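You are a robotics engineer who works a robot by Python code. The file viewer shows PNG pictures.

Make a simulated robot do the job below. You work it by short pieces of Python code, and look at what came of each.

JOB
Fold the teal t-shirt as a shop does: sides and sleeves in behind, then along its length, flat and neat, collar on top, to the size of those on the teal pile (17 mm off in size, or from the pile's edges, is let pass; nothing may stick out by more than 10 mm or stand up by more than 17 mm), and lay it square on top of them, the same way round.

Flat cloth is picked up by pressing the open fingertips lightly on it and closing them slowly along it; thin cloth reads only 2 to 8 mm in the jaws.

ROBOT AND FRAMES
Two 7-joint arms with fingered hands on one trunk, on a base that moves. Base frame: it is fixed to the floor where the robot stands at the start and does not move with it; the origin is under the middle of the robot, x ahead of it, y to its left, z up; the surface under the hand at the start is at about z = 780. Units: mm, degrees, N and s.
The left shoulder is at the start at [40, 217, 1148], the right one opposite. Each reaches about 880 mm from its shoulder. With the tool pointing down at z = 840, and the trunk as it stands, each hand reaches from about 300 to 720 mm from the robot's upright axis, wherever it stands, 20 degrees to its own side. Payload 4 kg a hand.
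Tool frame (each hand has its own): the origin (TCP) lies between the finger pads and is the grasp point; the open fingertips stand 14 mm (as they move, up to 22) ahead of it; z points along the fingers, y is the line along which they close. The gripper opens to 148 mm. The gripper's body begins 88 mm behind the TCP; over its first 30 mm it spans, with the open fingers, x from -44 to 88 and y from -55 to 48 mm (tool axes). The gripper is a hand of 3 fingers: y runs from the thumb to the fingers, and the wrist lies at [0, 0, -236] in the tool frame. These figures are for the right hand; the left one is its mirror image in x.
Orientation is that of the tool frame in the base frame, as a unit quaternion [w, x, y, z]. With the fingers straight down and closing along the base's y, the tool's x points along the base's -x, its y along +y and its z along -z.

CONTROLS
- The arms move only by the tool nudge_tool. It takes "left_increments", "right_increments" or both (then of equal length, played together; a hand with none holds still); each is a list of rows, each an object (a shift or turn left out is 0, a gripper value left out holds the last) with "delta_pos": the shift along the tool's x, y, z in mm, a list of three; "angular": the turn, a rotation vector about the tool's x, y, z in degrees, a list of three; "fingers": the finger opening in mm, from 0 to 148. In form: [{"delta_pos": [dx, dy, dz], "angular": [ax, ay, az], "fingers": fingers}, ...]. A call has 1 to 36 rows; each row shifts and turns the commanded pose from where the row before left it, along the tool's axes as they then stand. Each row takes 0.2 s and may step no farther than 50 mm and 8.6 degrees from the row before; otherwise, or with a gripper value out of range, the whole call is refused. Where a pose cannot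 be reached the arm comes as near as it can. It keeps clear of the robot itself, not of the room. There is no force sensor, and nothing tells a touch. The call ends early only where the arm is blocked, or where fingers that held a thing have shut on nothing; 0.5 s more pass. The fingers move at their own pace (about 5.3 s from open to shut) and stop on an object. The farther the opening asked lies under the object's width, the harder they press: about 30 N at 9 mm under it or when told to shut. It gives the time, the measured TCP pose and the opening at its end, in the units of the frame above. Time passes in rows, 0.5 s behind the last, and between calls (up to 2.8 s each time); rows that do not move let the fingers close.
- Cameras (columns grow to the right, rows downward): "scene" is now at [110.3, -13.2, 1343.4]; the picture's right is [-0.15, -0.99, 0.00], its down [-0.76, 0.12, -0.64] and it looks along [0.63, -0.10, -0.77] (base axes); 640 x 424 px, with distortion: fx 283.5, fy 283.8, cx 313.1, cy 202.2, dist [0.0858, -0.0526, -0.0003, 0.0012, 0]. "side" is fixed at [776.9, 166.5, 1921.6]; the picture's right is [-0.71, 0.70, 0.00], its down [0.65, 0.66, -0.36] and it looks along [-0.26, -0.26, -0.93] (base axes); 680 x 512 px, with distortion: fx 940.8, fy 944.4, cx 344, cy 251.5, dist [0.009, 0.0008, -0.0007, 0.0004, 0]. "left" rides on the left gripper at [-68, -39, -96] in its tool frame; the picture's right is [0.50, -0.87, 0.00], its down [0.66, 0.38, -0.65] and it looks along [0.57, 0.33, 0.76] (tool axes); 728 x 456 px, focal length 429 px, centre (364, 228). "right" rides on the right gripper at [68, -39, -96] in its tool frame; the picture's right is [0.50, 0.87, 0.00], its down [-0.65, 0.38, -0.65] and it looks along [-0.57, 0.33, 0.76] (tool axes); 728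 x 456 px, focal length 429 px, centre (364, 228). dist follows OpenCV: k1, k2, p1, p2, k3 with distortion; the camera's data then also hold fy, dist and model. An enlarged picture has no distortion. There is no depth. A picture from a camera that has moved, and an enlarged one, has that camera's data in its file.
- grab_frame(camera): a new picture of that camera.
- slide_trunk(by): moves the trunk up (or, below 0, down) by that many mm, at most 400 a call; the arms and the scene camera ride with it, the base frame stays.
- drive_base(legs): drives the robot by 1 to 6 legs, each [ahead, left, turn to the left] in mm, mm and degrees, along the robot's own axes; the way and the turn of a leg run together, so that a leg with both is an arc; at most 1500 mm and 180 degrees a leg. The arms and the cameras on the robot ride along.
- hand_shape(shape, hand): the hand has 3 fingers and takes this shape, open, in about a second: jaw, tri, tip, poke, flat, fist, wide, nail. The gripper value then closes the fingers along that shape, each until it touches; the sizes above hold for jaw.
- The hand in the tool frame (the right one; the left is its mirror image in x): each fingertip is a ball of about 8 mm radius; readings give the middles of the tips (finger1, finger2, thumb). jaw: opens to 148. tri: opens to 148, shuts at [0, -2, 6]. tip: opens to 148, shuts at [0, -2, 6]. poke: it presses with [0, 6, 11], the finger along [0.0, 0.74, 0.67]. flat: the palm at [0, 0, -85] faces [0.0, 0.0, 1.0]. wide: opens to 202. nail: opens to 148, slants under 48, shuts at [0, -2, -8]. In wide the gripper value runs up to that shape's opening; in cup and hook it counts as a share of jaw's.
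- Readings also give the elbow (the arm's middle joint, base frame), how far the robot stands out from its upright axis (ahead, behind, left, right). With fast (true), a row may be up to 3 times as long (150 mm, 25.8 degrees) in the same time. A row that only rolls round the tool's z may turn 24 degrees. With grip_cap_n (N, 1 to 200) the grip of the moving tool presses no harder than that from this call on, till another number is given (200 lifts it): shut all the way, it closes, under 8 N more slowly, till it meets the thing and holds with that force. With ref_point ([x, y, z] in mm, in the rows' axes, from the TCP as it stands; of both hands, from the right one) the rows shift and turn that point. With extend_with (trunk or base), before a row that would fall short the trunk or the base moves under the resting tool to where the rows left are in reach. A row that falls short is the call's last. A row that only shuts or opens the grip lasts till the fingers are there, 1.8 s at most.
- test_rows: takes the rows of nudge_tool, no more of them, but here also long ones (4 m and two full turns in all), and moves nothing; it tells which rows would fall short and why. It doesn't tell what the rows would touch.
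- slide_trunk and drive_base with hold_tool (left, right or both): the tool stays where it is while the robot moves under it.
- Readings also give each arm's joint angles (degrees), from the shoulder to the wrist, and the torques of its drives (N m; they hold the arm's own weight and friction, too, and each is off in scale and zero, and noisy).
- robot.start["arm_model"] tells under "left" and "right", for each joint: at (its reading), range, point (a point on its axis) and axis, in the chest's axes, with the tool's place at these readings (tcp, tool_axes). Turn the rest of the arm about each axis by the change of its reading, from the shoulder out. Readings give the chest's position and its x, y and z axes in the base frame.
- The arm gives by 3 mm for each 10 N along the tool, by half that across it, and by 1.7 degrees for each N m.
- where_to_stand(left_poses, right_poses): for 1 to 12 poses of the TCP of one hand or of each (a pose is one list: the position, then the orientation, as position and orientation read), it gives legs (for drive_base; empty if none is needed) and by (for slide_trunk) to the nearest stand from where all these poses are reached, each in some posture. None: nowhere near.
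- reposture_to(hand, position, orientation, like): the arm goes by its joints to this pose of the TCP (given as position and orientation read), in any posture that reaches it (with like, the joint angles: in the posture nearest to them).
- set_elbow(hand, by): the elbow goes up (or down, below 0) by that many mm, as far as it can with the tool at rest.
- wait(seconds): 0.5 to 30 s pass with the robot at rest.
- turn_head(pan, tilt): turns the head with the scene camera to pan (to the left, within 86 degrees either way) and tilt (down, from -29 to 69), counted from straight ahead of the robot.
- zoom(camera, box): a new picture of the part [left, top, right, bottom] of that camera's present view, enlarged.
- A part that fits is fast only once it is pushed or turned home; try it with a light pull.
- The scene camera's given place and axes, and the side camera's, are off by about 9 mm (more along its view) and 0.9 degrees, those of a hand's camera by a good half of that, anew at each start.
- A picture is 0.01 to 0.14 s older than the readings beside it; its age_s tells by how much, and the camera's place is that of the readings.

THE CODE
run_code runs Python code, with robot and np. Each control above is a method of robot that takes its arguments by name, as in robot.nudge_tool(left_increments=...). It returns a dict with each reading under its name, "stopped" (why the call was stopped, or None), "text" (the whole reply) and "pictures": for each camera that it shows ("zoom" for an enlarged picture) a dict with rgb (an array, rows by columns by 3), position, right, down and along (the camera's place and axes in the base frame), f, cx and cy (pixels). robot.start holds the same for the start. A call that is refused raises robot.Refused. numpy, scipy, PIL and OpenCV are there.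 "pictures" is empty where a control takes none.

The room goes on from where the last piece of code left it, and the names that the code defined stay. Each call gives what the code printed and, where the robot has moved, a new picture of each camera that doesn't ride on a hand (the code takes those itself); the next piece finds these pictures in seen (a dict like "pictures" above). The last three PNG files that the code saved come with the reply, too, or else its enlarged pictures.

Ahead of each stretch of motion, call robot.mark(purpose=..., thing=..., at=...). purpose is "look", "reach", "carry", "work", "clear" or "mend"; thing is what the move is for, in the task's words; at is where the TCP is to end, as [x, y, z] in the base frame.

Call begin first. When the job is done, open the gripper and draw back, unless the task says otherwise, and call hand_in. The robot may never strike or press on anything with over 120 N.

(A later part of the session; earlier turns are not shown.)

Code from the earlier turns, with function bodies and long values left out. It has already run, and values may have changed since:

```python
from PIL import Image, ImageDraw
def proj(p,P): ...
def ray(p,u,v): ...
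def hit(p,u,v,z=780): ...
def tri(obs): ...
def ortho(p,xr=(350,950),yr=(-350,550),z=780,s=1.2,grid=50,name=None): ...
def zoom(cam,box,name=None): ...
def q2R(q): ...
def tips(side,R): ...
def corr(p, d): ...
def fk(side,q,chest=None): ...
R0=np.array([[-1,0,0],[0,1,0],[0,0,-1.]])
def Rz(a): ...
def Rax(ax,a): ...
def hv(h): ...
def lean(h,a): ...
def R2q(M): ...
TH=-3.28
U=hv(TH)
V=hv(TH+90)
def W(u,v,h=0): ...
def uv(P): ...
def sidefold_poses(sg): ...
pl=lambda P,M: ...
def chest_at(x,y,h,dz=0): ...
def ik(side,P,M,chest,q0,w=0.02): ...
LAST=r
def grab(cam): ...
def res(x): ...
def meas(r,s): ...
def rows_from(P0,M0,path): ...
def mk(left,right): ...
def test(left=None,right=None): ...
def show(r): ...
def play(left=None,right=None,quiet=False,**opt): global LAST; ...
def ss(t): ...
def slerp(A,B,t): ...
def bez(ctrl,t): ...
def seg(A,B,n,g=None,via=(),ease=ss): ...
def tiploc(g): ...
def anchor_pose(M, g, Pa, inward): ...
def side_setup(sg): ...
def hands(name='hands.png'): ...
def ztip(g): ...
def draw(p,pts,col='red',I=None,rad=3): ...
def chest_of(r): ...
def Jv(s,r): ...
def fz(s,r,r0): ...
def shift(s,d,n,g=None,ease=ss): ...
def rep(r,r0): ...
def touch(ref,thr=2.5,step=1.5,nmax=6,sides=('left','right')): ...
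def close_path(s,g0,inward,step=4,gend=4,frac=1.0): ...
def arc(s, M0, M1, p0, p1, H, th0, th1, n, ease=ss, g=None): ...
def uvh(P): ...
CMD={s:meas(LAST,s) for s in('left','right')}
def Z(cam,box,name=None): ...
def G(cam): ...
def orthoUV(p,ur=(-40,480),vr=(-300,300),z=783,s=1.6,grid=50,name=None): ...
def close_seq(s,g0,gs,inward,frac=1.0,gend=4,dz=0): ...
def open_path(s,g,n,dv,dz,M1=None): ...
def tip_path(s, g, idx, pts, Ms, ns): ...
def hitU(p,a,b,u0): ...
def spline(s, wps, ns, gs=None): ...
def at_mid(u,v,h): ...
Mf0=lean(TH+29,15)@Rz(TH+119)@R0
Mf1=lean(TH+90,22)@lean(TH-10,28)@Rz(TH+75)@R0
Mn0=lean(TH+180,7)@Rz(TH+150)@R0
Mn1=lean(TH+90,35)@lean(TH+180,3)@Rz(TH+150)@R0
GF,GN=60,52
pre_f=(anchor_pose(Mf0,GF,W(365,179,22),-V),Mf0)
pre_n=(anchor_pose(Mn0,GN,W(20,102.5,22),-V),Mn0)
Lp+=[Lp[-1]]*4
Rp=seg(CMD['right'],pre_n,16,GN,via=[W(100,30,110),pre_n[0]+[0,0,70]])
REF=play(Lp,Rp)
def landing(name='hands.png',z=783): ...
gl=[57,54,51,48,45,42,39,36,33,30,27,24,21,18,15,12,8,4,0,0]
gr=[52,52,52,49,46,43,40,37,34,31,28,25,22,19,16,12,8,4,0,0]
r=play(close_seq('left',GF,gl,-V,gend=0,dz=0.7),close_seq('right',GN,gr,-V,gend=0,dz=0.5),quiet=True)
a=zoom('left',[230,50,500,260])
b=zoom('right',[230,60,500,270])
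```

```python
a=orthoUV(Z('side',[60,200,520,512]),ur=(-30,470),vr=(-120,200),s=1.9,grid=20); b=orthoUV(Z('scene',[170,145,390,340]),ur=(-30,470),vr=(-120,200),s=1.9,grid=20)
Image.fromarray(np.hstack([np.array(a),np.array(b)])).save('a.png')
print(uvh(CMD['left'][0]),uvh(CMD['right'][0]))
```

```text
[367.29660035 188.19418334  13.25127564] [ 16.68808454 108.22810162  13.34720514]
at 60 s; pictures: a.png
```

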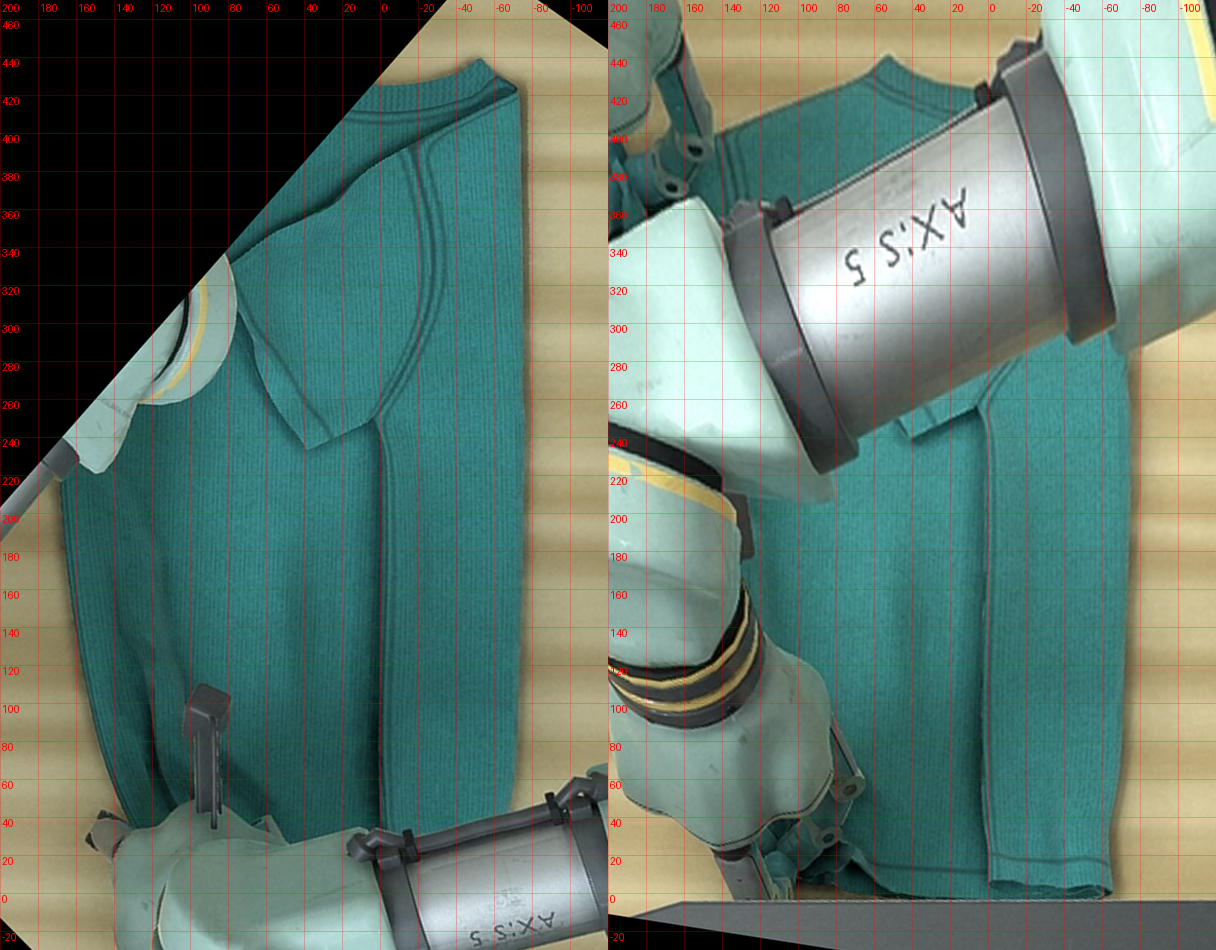

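```python
f0=uvh(CMD['left'][0]); n0=uvh(CMD['right'][0]); f1=[358,20,30]; n1=[15,68,25]
Lp=arc('left',Mf0,Mf1,f0,f1,56,0,140,18); Rp=arc('right',Mn0,Mn1,n0,n1,19,0,140,18)
test(Lp,Rp)
robot.mark(purpose='work',thing='fold the left side and sleeve in',at=[float(t) for t in W(*f1)])
r=play(Lp,Rp)
HL,HR=hands()
def both(name='a.png',ur=(-30,470),vr=(-120,200),s=1.9,z=783,sb=[60,200,520,512],cb=[170,145,390,340]):
    a=orthoUV(Z('side',sb),ur=ur,vr=vr,s=s,grid=20,z=z); b=orthoUV(Z('scene',cb),ur=ur,vr=vr,s=s,grid=20,z=z)
    Image.fromarray(np.hstack([np.array(a),np.array(b)])).save(name)
both()
```

```text
left_increments 18 max step 17.1 3.4
right_increments 18 max step 4.6 2.3
every row is in reach
left fingertips at the last pose, as now bent (base frame): [[804.0, -37.0, 844.0], [802.0, -52.0, 839.0], [814.0, -48.0, 846.0]]
right fingertips at the last pose, as now bent (base frame): [[465.0, 1.0, 812.0], [457.0, 6.0, 815.0], [469.0, 15.0, 817.0]]
left [804.4 -45.5 844.2] err [-0.2 -0.2  0.2] [-0.   0.2  0.2] gap 17.0 tipz [np.float64(842.9), np.float64(839.5), np.float64(845.7)] tq [19.54, -1.05, 6.86, -2.23, -0.46, -0.25, 0.01]
right [462.8   5.7 815.1] err [-0.3 -1.6 -0.7] [-0.2 -0.1  0. ] gap 17.8 tipz [np.float64(812.2), np.float64(816.0), np.float64(816.1)] tq [13.11, -1.06, 6.48, 1.57, 0.06, -0.4, -0.05]
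t 65.2 stopped None
at 65 s; pictures: scene, side, hands.png, a.png
```

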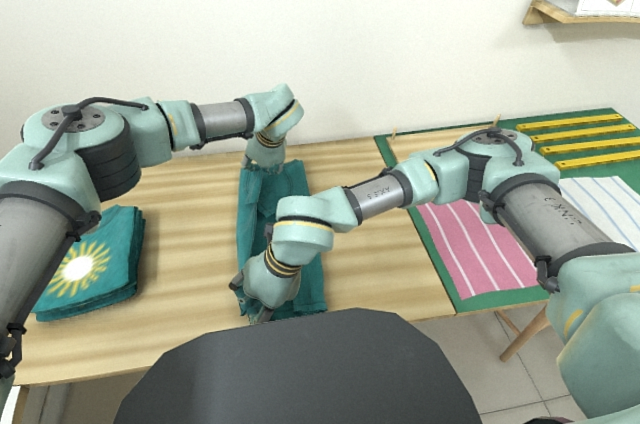

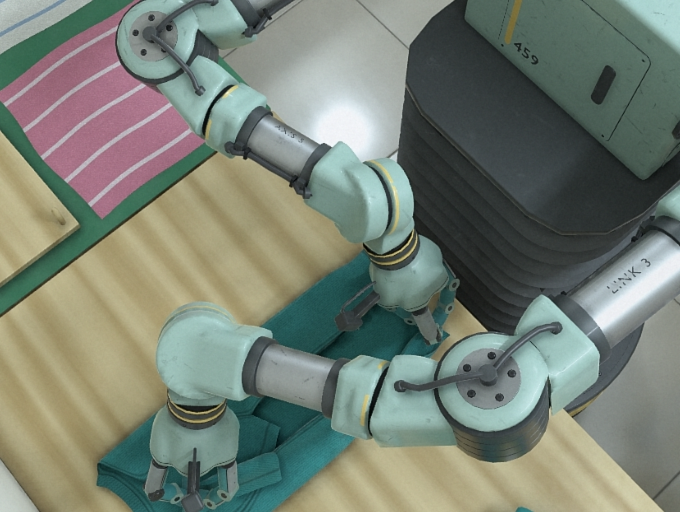

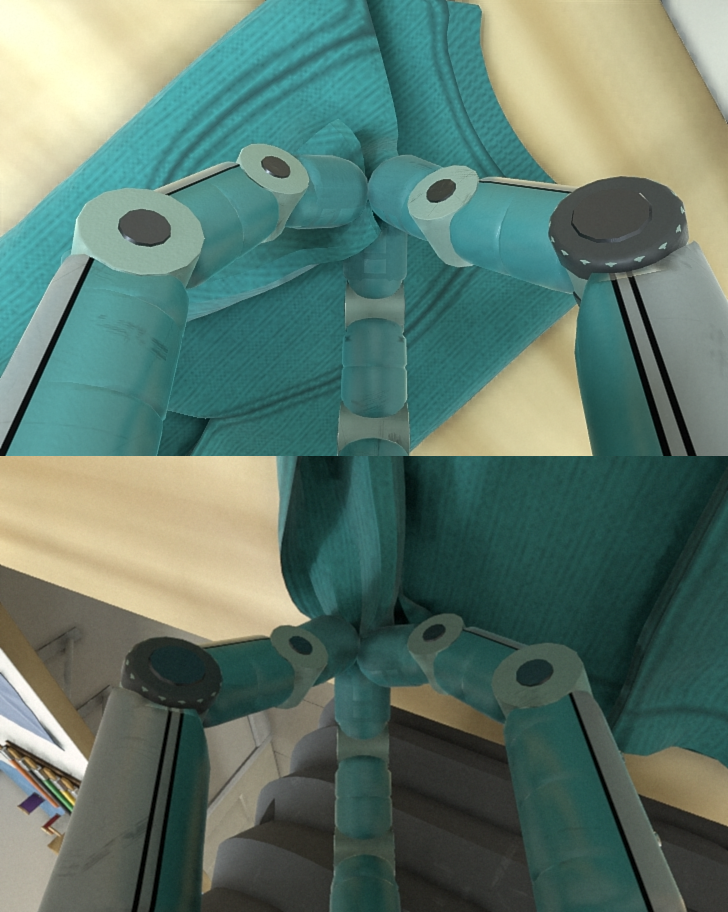

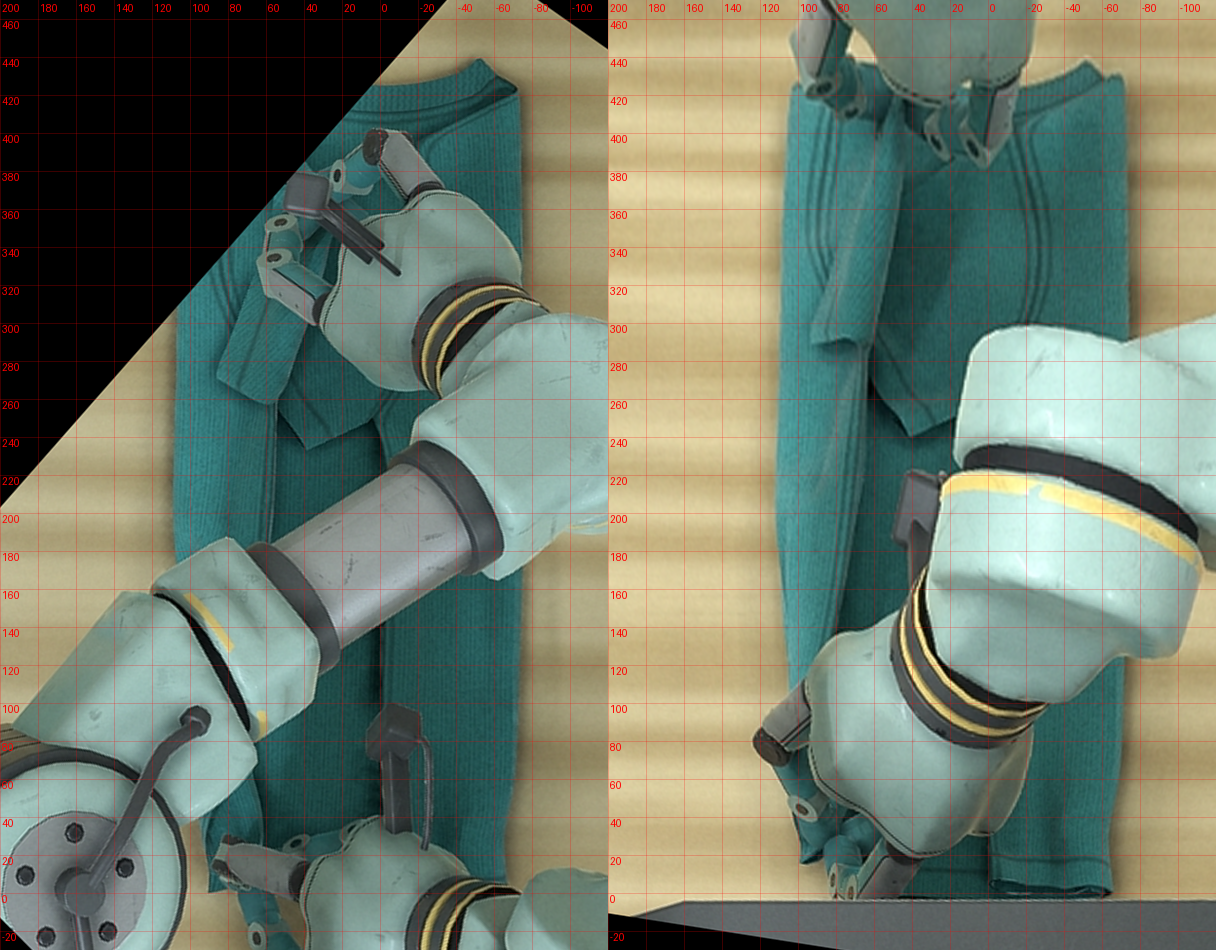

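```python
z_a=Z('scene',[215,240,315,335],'a.png'); z_b=Z('right',[230,0,520,230],'b.png'); z_c=Z('side',[370,280,480,380],'c.png')
```

```text
at 65 s; pictures: a.png, b.png, c.png
```

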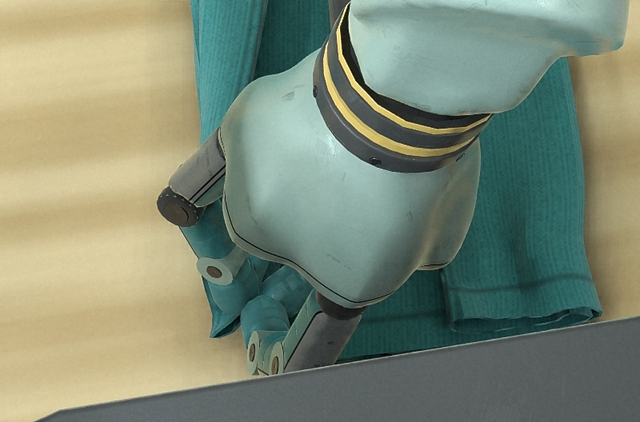

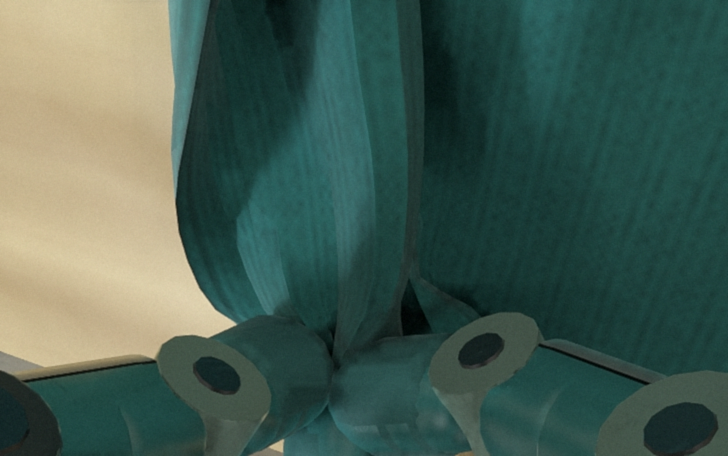

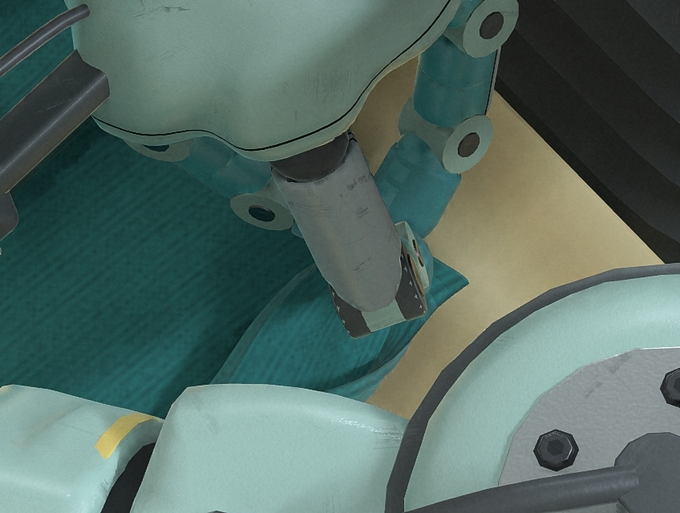

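```python
f1=[358,19,30]; n1=[15,76,24]
r=play(seg(CMD['left'],(W(*f1),Mf1),6),seg(CMD['right'],(W(*n1),Mn1),6),quiet=True)
Mn2=lean(TH+90,20)@lean(TH+180,3)@Rz(TH+150)@R0
Mf2=lean(TH+90,12)@lean(TH-10,26)@Rz(TH+75)@R0
Lo=open_path('left',32,5,-9*V-3*U,4,Mf2); Ro=open_path('right',30,5,-12*V,4,Mn2)
for P,M,g in(Lo[-1],Ro[-1]): print([uvh(P+M@t).round(0) for t in tiploc(g)])
r=play(Lo,Ro)
HL,HR=hands(); both(); z_a=Z('scene',[215,240,315,335],'b.png')
```

```text
[array([342.,  -5.,  20.]), array([352.,  34.,  30.]), array([378.,   3.,  38.])]
[array([26., 47., 16.]), array([-8., 65., 24.]), array([26., 85., 29.])]
left [798.4 -74.9 814.4] err [-0.4 -0.2  0.4] [ 0.2 -0.2  0.3] gap 31.8 tipz [np.float64(808.7), np.float64(798.8), np.float64(817.8)] tq [19.31, -0.4, 7.06, -1.34, -0.45, -0.23, 0.12]
right [462.   -2.4 807.2] err [-0.4 -1.  -0.8] [-0.  -0.1 -0.1] gap 30.0 tipz [np.float64(794.5), np.float64(802.7), np.float64(807.6)] tq [13.49, -1.09, 6.3, 1.31, 0.13, -0.22, -0.09]
t 68.6 stopped None
at 69 s; pictures: scene, side, hands.png, a.png, b.png
```

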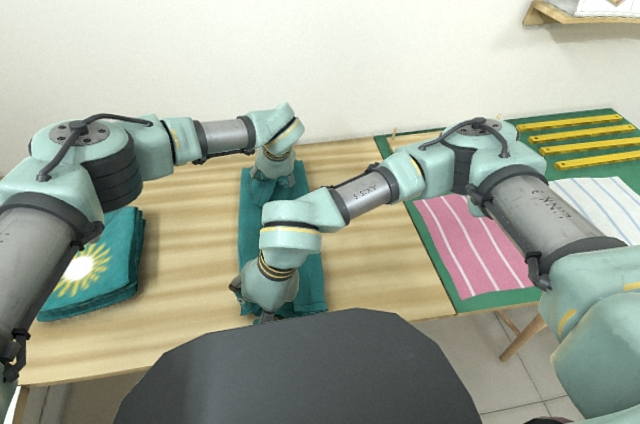

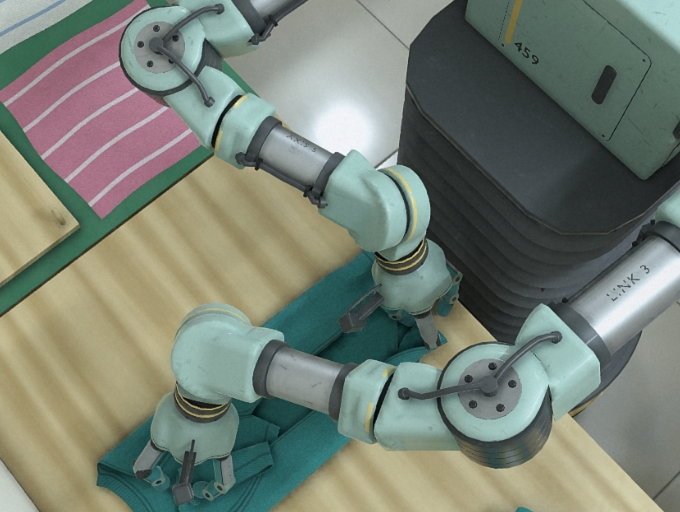

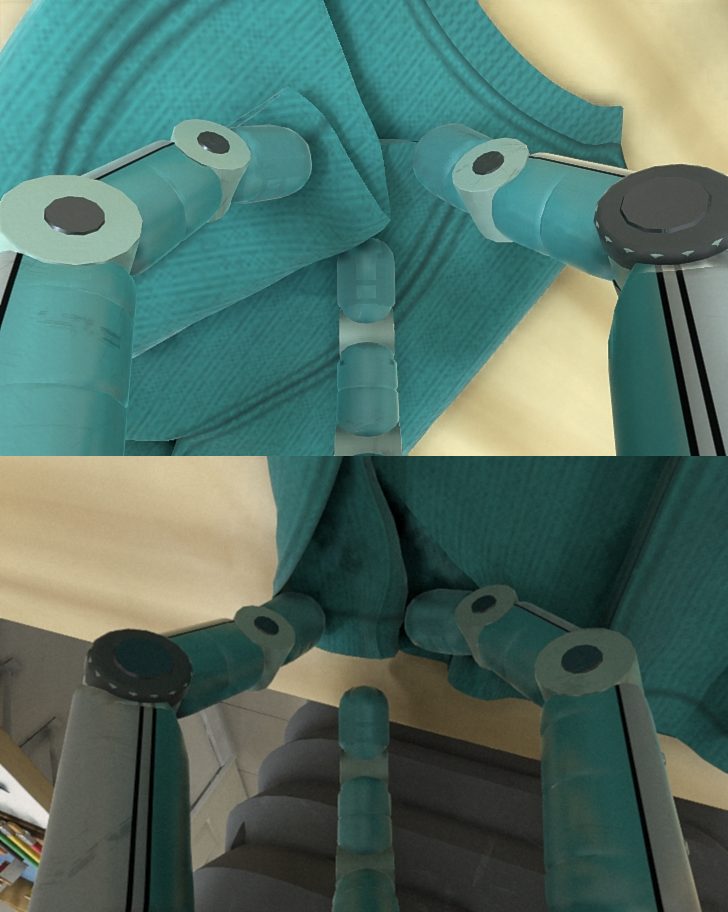

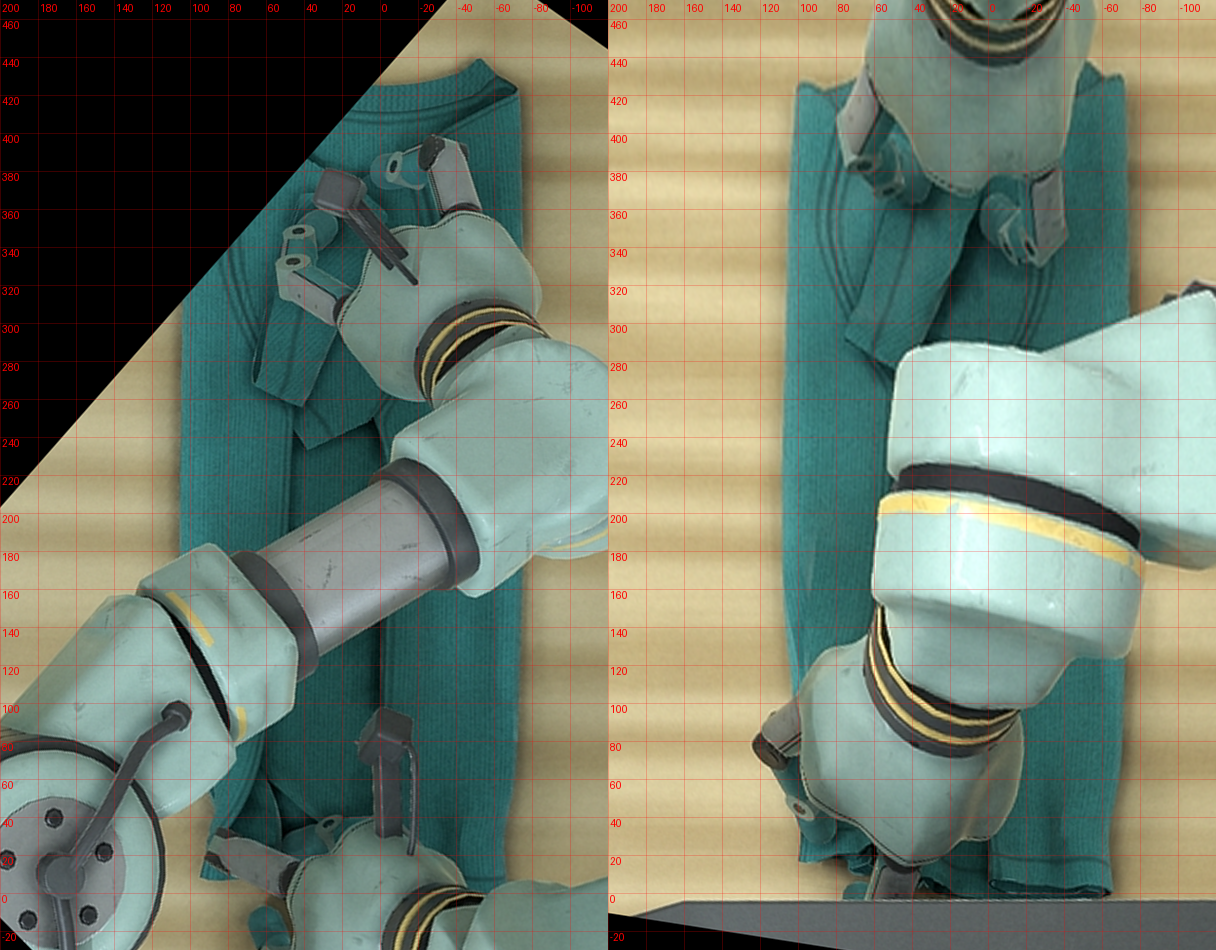

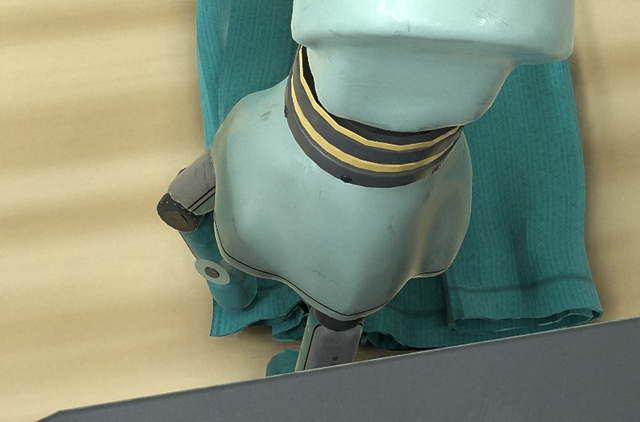

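```python
Ms=lean(TH-108,16)@lean(TH-18,3)@Rz(TH+102)@R0; g=42
T=tiploc(g)@Ms.T; low=np.argsort(T[:,2])[:2]; mid=T[low].mean(0)
Lp=spline('left',[at_mid(345,30,56),at_mid(322,76,50),at_mid(320,80,23),at_mid(300,22,22),at_mid(279,-40,21),at_mid(275,-50,55),at_mid(285,-20,100)],[4,4,4,8,8,3,4],g)
for k in(3,11,19,27): P,M,_=Lp[k]; print([uvh(P+M@t).round(0) for t in tiploc(g)])
Mr=Rz(TH+150)@R0
Rp=spline('right',[(W(18,55,62),slerp(Mn2,Mr,.5)),(W(35,-35,90),Mr)],[4,6],34); Rp+=[Rp[-1]]*(len(Lp)-len(Rp))
test(Lp,Rp)
robot.mark(purpose='work',thing='sweep the left cuff out flat',at=[float(t) for t in Lp[27][0]])
r=play(Lp[:20],Rp[:20]); Lrest=Lp[20:]
HL,HR=hands(); _=Z('scene',[215,140,335,240],'a.png'); z_a=Z('scene',[215,240,315,335],'b.png')
```

```text
[array([332., -10.,  68.]), array([321.,  37.,  55.]), array([369.,  23.,  57.])]
[array([307.,  40.,  35.]), array([296.,  87.,  22.]), array([344.,  73.,  24.])]
[array([287., -18.,  34.]), array([276.,  29.,  21.]), array([324.,  15.,  23.])]
[array([266., -80.,  33.]), array([255., -33.,  20.]), array([303., -47.,  22.])]
left_increments 35 max step 18.3 12.2
right_increments 35 max step 22.3 2.5
every row is in reach
left fingertips at the last pose, as now bent (base frame): [[705.0, -96.0, 879.0], [713.0, -136.0, 890.0], [745.0, -111.0, 882.0]]
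right fingertips at the last pose, as now bent (base frame): [[486.0, -123.0, 863.0], [453.0, -101.0, 863.0], [489.0, -83.0, 863.0]]
Traceback (most recent call last):
  File "code45", line 10, in <module>
    r=play(Lp[:20],Rp[:20]); Lrest=Lp[20:]
  File "code13", line 28, in play
    r=robot.nudge_tool(**mk(left,right),**opt); LAST=r
Refused: row 1 steps farther than a row can; nothing moved
at 69 s; pictures: scene, side
```

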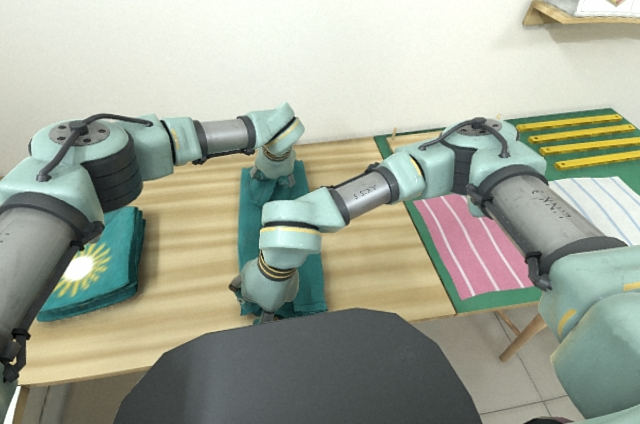

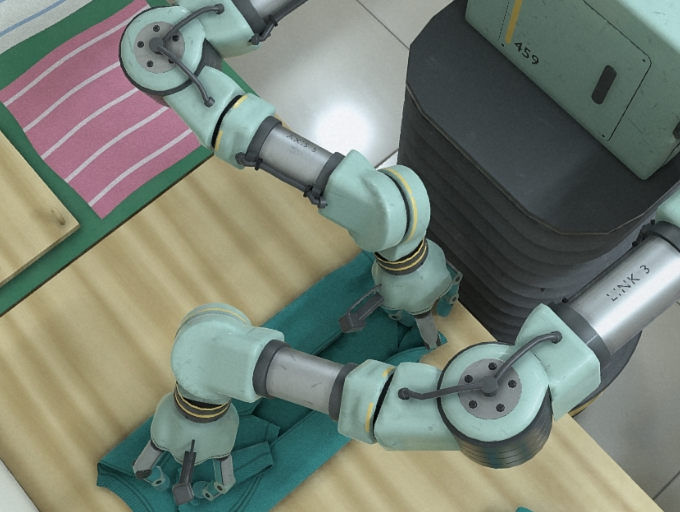

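```python
Mh=slerp(CMD['left'][1],Ms,.5)
Lp=spline('left',[(at_mid(345,32,56)[0],Mh),at_mid(322,76,50),at_mid(320,80,23),at_mid(300,22,22),at_mid(279,-40,21),at_mid(275,-50,55),at_mid(285,-20,100)],[4,4,4,8,8,3,4],g)
test(Lp,Rp)
r=play(Lp[:20],Rp[:20]); Lrest=Lp[20:]
HL,HR=hands(); _=Z('scene',[215,140,335,240],'a.png'); z_a=Z('scene',[215,240,315,335],'b.png')
```

```text
left_increments 35 max step 18.3 6.1
right_increments 35 max step 22.3 2.5
every row is in reach
left fingertips at the last pose, as now bent (base frame): [[705.0, -96.0, 879.0], [713.0, -136.0, 890.0], [745.0, -110.0, 881.0]]
right fingertips at the last pose, as now bent (base frame): [[486.0, -123.0, 863.0], [453.0, -101.0, 863.0], [489.0, -83.0, 863.0]]
left [739.8 -70.7 811.4] err [0.  0.4 0.2] [0.2 0.1 0.2] gap 41.4 tipz [np.float64(800.3), np.float64(813.2), np.float64(803.4)] tq [20.19, -1.4, 7.05, 0.35, 0.15, -0.07, 0.15]
right [ 476.1 -102.1  869. ] err [-0.6 -0.8 -1. ] [-0.1  0.  -0.1] gap 33.7 tipz [np.float64(862.7), np.float64(862.3), np.float64(863.0)] tq [13.59, -0.34, 6.42, 0.26, 0.1, -0.04, -0.04]
t 73.1 stopped None
at 73 s; pictures: scene, side, hands.png, a.png, b.png
```

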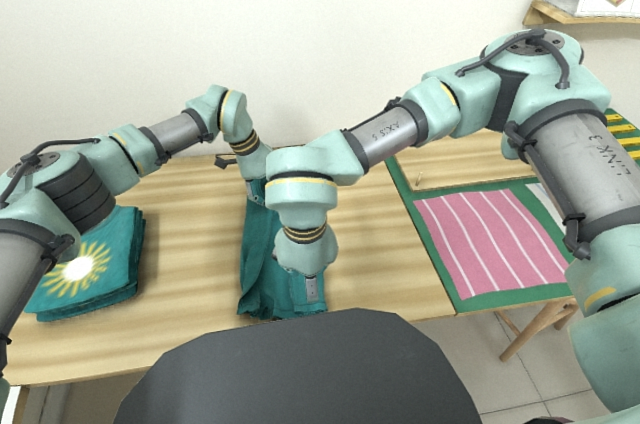

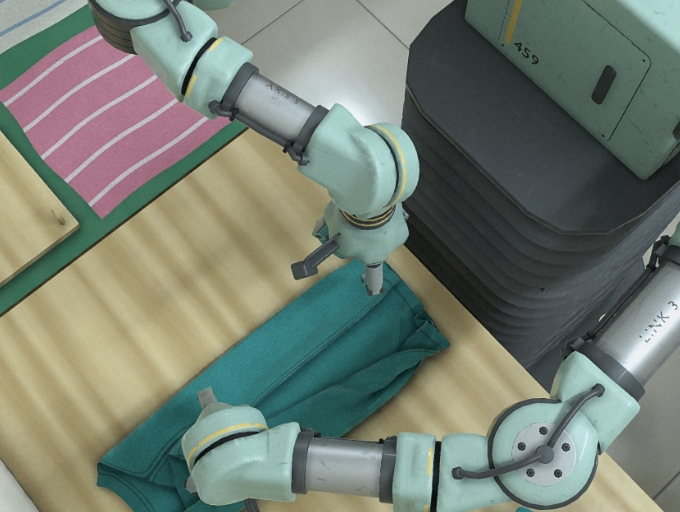

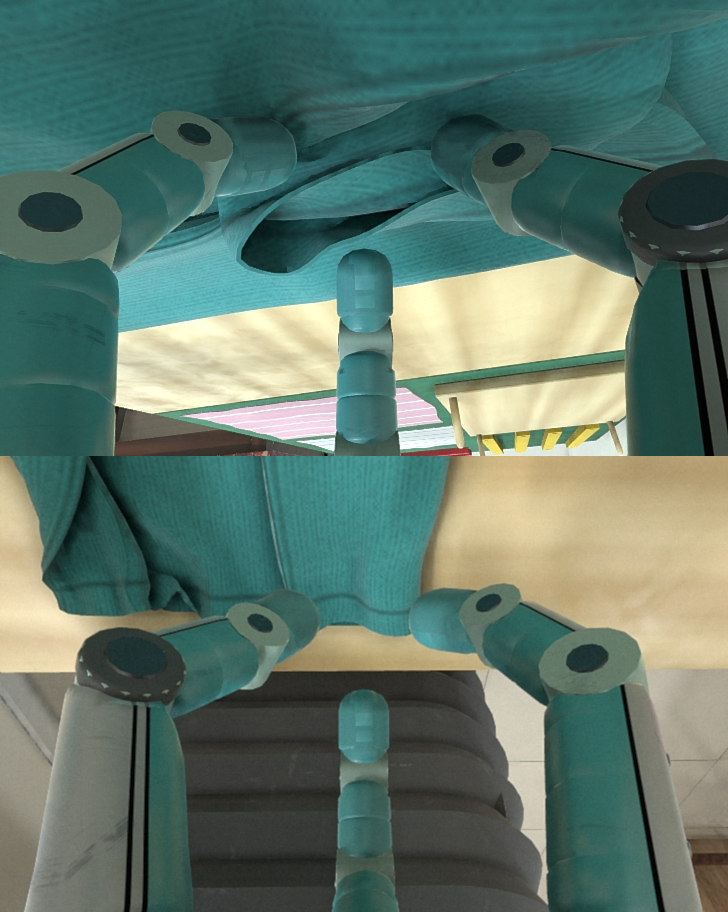

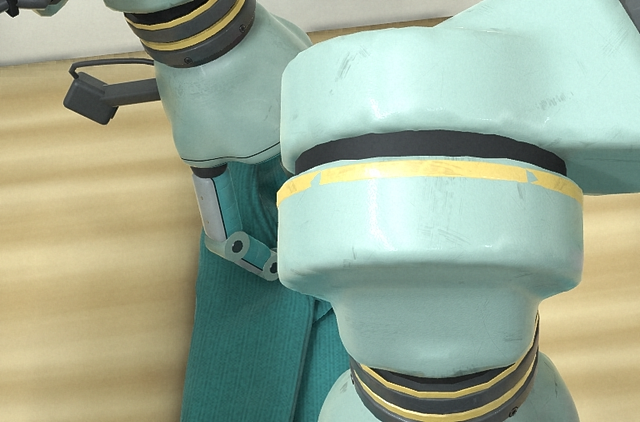

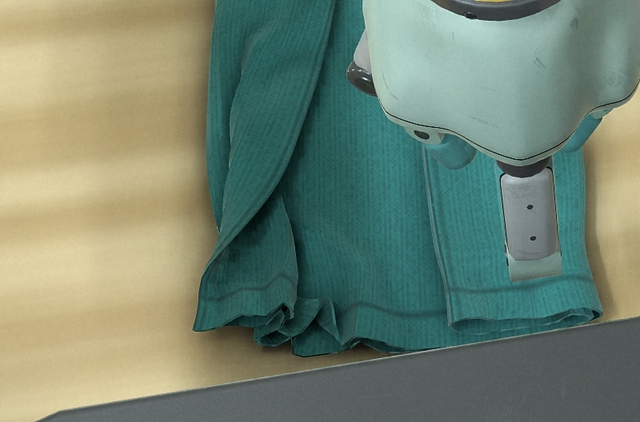

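```python
Mv=lean(TH,8)@Rz(TH+95)@R0
Lp=Lrest[:11]; keep=CMD['left']; CMD['left']=Lp[-1][:2]
Lp=Lp+spline('left',[(W(270,10,105),slerp(Ms,Mv,.4)),(W(215,190,130),Mv)],[4,7],42); CMD['left']=keep
test(Lp,None)
r=play(Lp,None)
HL,HR=hands(); both()
z_a=Z('scene',[220,260,300,330],'b.png')
```

```text
left_increments 22 max step 36.2 2.1
every row is in reach
left fingertips at the last pose, as now bent (base frame): [[655.0, 137.0, 902.0], [656.0, 87.0, 903.0], [699.0, 114.0, 909.0]]
left [668.6 113.1 910.7] err [-0.7  0.1  0.7] [ 0.  -0.   0.1] gap 41.4 tipz [np.float64(902.5), np.float64(902.6), np.float64(909.2)] tq [16.78, -1.04, 8.1, -1.33, -0.15, -0.02, 0.09]
right [ 476.1 -101.4  869. ] err [-0.6 -0.1 -1. ] [-0.1 -0.1 -0.1] gap 33.7 tipz [np.float64(862.8), np.float64(862.3), np.float64(863.0)] tq [13.76, -0.64, 6.46, 0.02, 0.09, -0.06, -0.04]
t 78.8 stopped None
at 79 s; pictures: scene, side, hands.png, a.png, b.png
```

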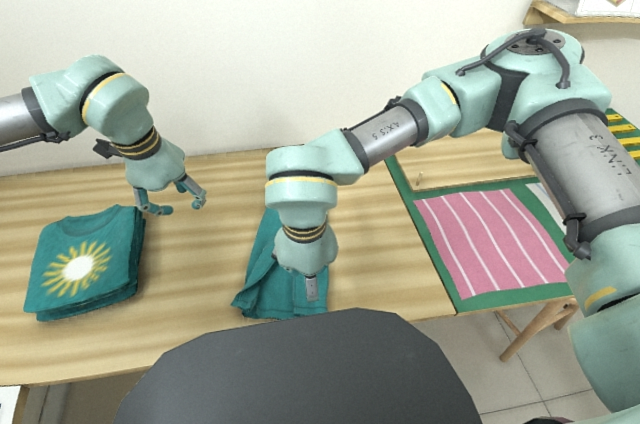

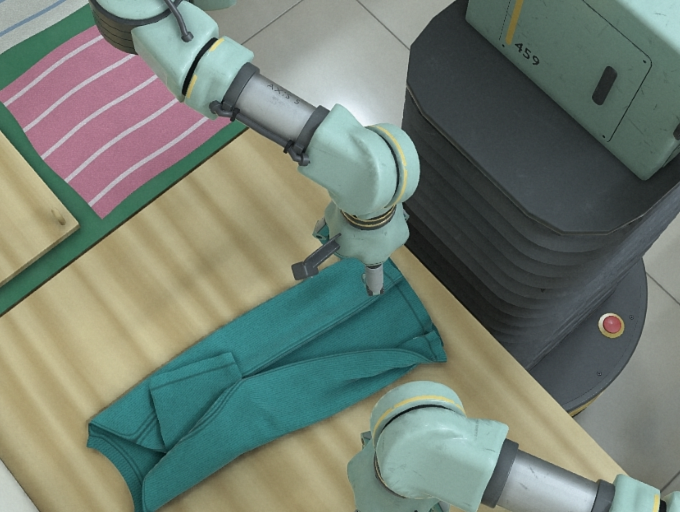

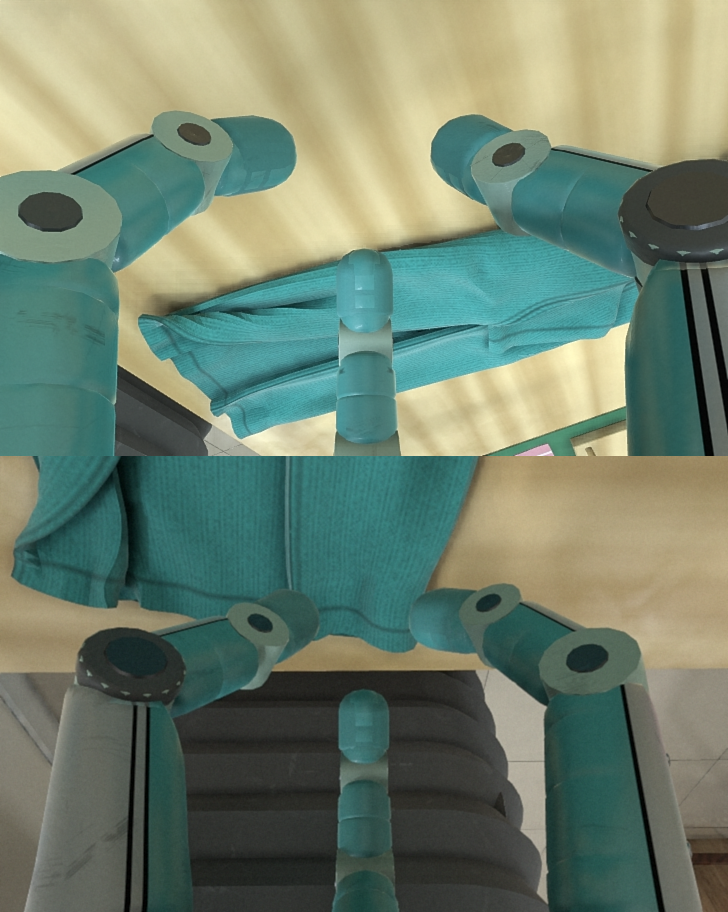

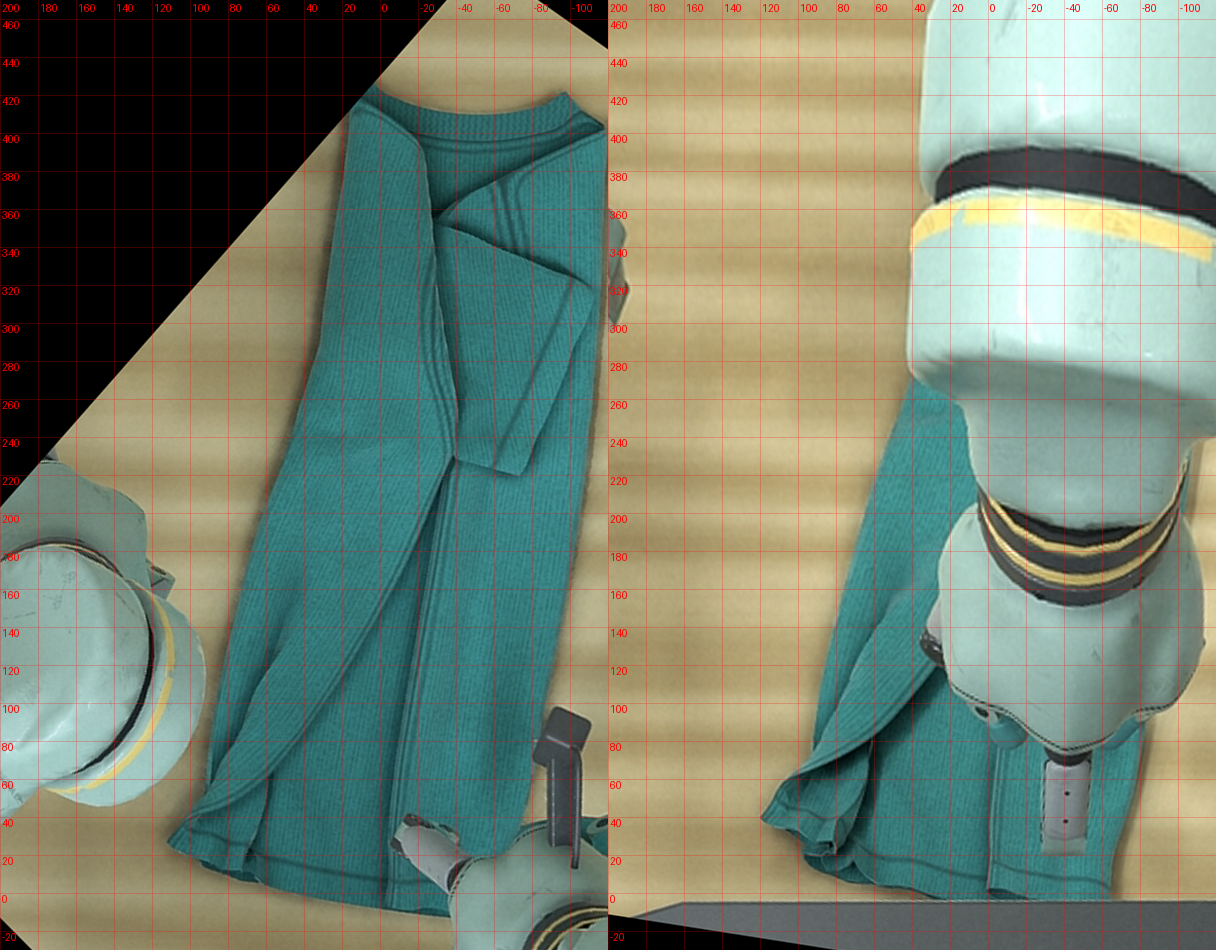

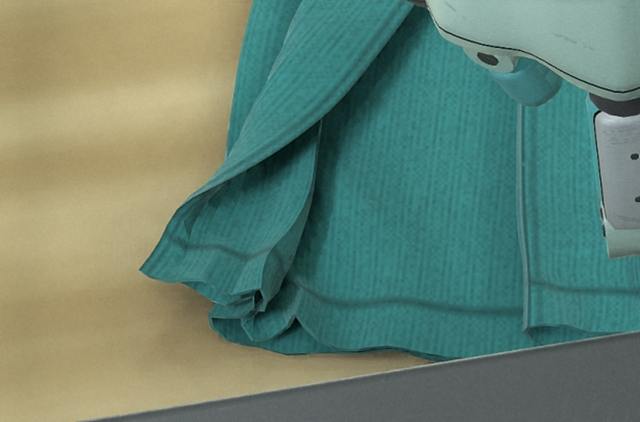

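```python
zs1=Z('side',[70,330,290,512],'a.png'); zl1=Z('left',[390,200,650,400],'b.png'); zl2=Z('left',[120,270,350,450],'c.png')
```

```text
at 79 s; pictures: a.png, b.png, c.png
```

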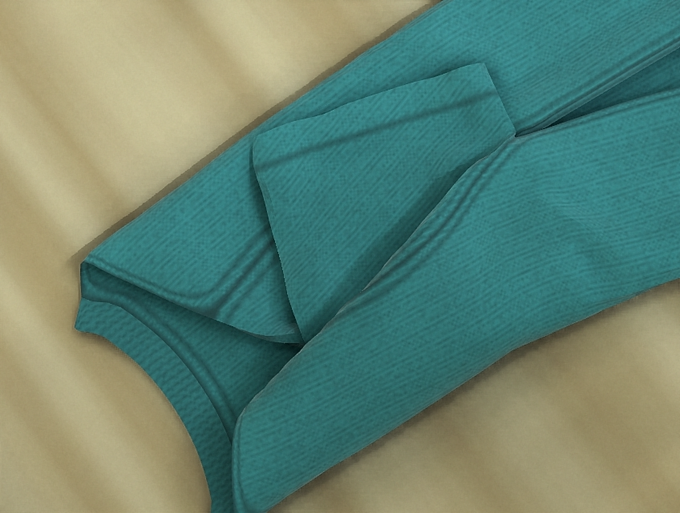

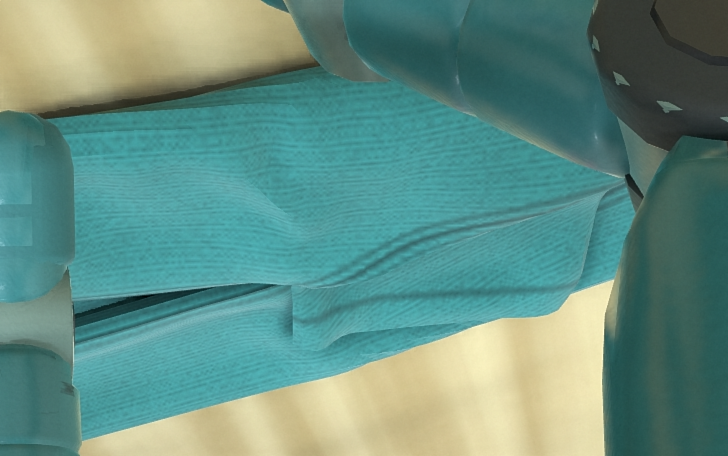

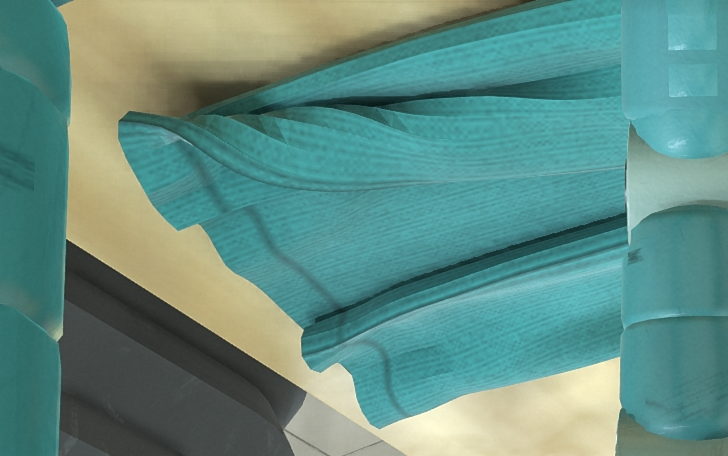

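```python
zs2=Z('side',[380,290,470,390],'a.png'); Rcam=G('right')
for k,o in dict(slTop=[(zs1,252,138),(zl1,560,312)],slLow=[(zs1,484,63),(zl1,293,340)],pit=[(zs1,516,134),(zl1,293,286)],hemC=[(z_a,139,268),(zl2,120,120),(Rcam,11,119)],hemZ=[(z_a,262,297),(zl2,178,230)],rflap=[(z_a,526,328),(zl2,305,350)]).items():
    X,e=tri(o); print(k,uvh(X).round(0),np.round(e,1))
zr2=Z('right',[0,0,220,180],'b.png')
```

```text
slTop [ 317. -105.   26.] [1.1 1.1]
slLow [224. -67.  22.] [2.1 2.1]
pit [232. -33.  25.] [1.4 1.4]
hemC [ 30. 113.  22.] [2.9 1.8 3.4]
hemZ [15. 76. 29.] [1.2 1.2]
rflap [-3. -2. 22.] [1.9 1.9]
at 79 s; pictures: a.png, b.png
```

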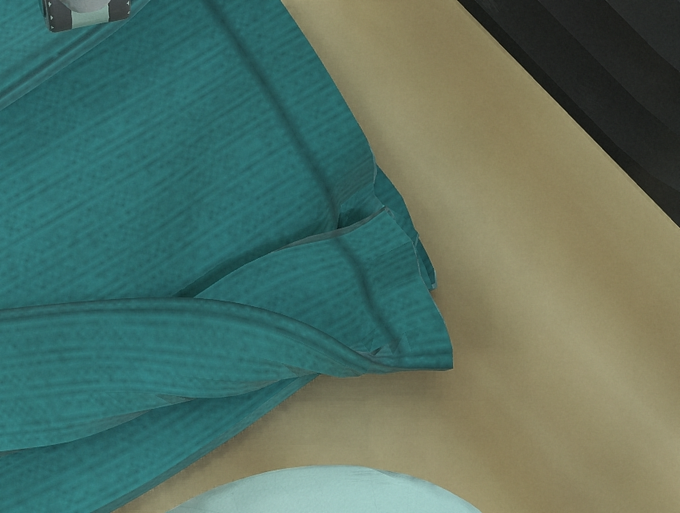

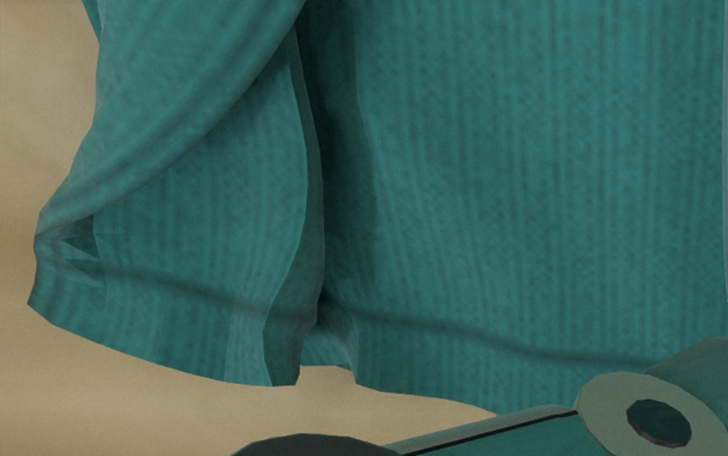

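```python
def cross_curve(pa,ua,pb,curve,zr=(780,850)):
    curve=np.array(curve,float); best=None
    cs=np.vstack([np.linspace(a,b,30) for a,b in zip(curve[:-1],curve[1:])])
    for z in np.arange(zr[0],zr[1],.5):
        X=hit(pa,*ua,z); d=np.linalg.norm(cs-proj(pb,X),axis=1).min()
        if best is None or d<best[0]: best=(d,X)
    return uvh(best[1]).round(0),round(best[0],1)
ridge=[(293,286),(330,285),(400,252),(470,228),(540,207),(600,192),(625,183)]
for ua in[(303,345),(345,305),(385,265),(420,230),(470,175)]: print(cross_curve(zs1,ua,zl1,ridge))
edge=[(322,320),(400,298),(480,291),(565,293)]
for ua in[(265,165),(360,130),(470,100)]: print('cuff seam',cross_curve(zs1,ua,zl1,edge))
print('hem corner',[uvh(tri(o)[0]).round(0) for o in([(zs2,452,368),(zr2,27,302)],[(zs2,452,368),(z_a,139,268)],[(zs2,452,368),(zl2,120,120)])])
print('seam at hemline',[uvh(tri(o)[0]).round(0) for o in([(zs2,400,360),(zr2,37,240)],[(zs2,400,360),(z_a,165,230)])])
print('Z',uvh(tri([(zs2,385,208),(zr2,270,384)])[0]).round(0))
seam=[(150,115),(200,145),(250,178),(300,190),(400,185),(520,172),(620,168)]
for ua in[(340,340),(280,308),(210,297),(100,300),(10,308)]: print('side seam',cross_curve(zs2,ua,zl2,seam))
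```

```text
(array([353., -20.,  33.]), np.float64(54.7))
(array([330., -19.,  42.]), np.float64(0.3))
(array([308., -23.,  36.]), np.float64(1.2))
(array([288., -25.,  34.]), np.float64(0.6))
(array([257., -31.,  30.]), np.float64(0.5))
cuff seam (array([319., -92.,  26.]), np.float64(0.5))
cuff seam (array([280., -80.,  17.]), np.float64(0.7))
cuff seam (array([236., -57.,  25.]), np.float64(4.9))
hem corner [array([ 29., 114.,  16.]), array([ 32., 115.,  22.]), array([ 33., 116.,  28.])]
seam at hemline [array([ 39., 105.,  17.]), array([ 41., 106.,  27.])]
Z [16. 76. 21.]
side seam (array([50., 95., 35.]), np.float64(0.7))
side seam (array([56., 80., 35.]), np.float64(0.6))
side seam (array([65., 66., 31.]), np.float64(0.7))
side seam (array([84., 49., 26.]), np.float64(1.6))
side seam (array([100.,  35.,  22.]), np.float64(1.5))
at 79 s; pictures: none, as the robot has not moved
```

```python
def pose_from_pair(A,B,g,side_heading,tilt,psi):
    # the two low fingertips at A,B (u,v,h of centres); third tip towards side_heading
    A=W(*A);B=W(*B); d=A-B; hd=np.degrees(np.arctan2(d[1],d[0])); pitch=np.degrees(np.arcsin(d[2]/np.linalg.norm(d)))
    M=lean(hd,pitch)@lean(hd+side_heading,tilt)@Rz(hd+psi)@R0
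    T=tiploc(g)@M.T; k=np.argsort(T@hv(hd+side_heading))[:2]
    return ((A+B)/2-T[k].mean(0),M)
g=116
K0=pose_from_pair((360,-13,62),(246,-15,53),g,90,8,60); K1=pose_from_pair((360,-13,35),(246,-15,25),g,90,8,60)
K2=pose_from_pair((363,13,28),(248,6,22),g,90,8,60); K3=pose_from_pair((366,38,22),(251,26,20),g,90,8,60)
for P,M in(K1,K2,K3): print(P.round(0),[uvh(P+M@t).round(0) for t in tiploc(g)])
Rp=seg(CMD['right'],K0,17,g,via=[W(200,-20,120),K0[0]+[0,0,40]])
keep=CMD['right']; CMD['right']=K0; Rp+=spline('right',[K1,K2],[5,6],g); CMD['right']=keep
Mc=lean(TH-90,40)@Rz(TH+60)@R0
Lp=seg(CMD['left'],(W(35,140,27),Mc),17,24,via=[W(60,190,90)]); Lp+=[Lp[-1]]*(len(Rp)-len(Lp))
print([uvh(W(35,140,27)+Mc@t).round(0) for t in tiploc(24)])
test(Lp+[Lp[-1]],Rp+[(*K3,g)])
_=test(Lp,Rp)
```

```text
[746. -64. 820.] [array([246., -15.,  25.]), array([300.,  84.,  44.]), array([360., -13.,  35.])]
[749. -40. 815.] [array([249.,   6.,  22.]), array([299., 107.,  39.]), array([362.,  13.,  28.])]
[752. -18. 811.] [array([252.,  26.,  20.]), array([298., 129.,  35.]), array([365.,  38.,  22.])]
[array([ 18., 129.,  29.]), array([ 35., 152.,  10.]), array([ 52., 129.,  29.])]
left_increments 29 max step 20.5 4.5
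right_increments 29 max step 30.9 7.8
every row is in reach
left fingertips at the last pose, as now bent (base frame): [[488.0, 91.0, 784.0], [460.0, 60.0, 811.0], [511.0, 57.0, 812.0]]
right fingertips at the last pose, as now bent (base frame): [[731.0, -33.0, 802.0], [751.0, 7.0, 808.0], [774.0, -30.0, 803.0]]
left_increments 28 max step 20.5 4.5
right_increments 28 max step 30.9 7.8
every row is in reach
left fingertips at the last pose, as now bent (base frame): [[488.0, 91.0, 784.0], [460.0, 60.0, 811.0], [511.0, 57.0, 812.0]]
right fingertips at the last pose, as now bent (base frame): [[728.0, -54.0, 805.0], [748.0, -16.0, 812.0], [771.0, -53.0, 808.0]]
at 79 s; pictures: scene, side
```

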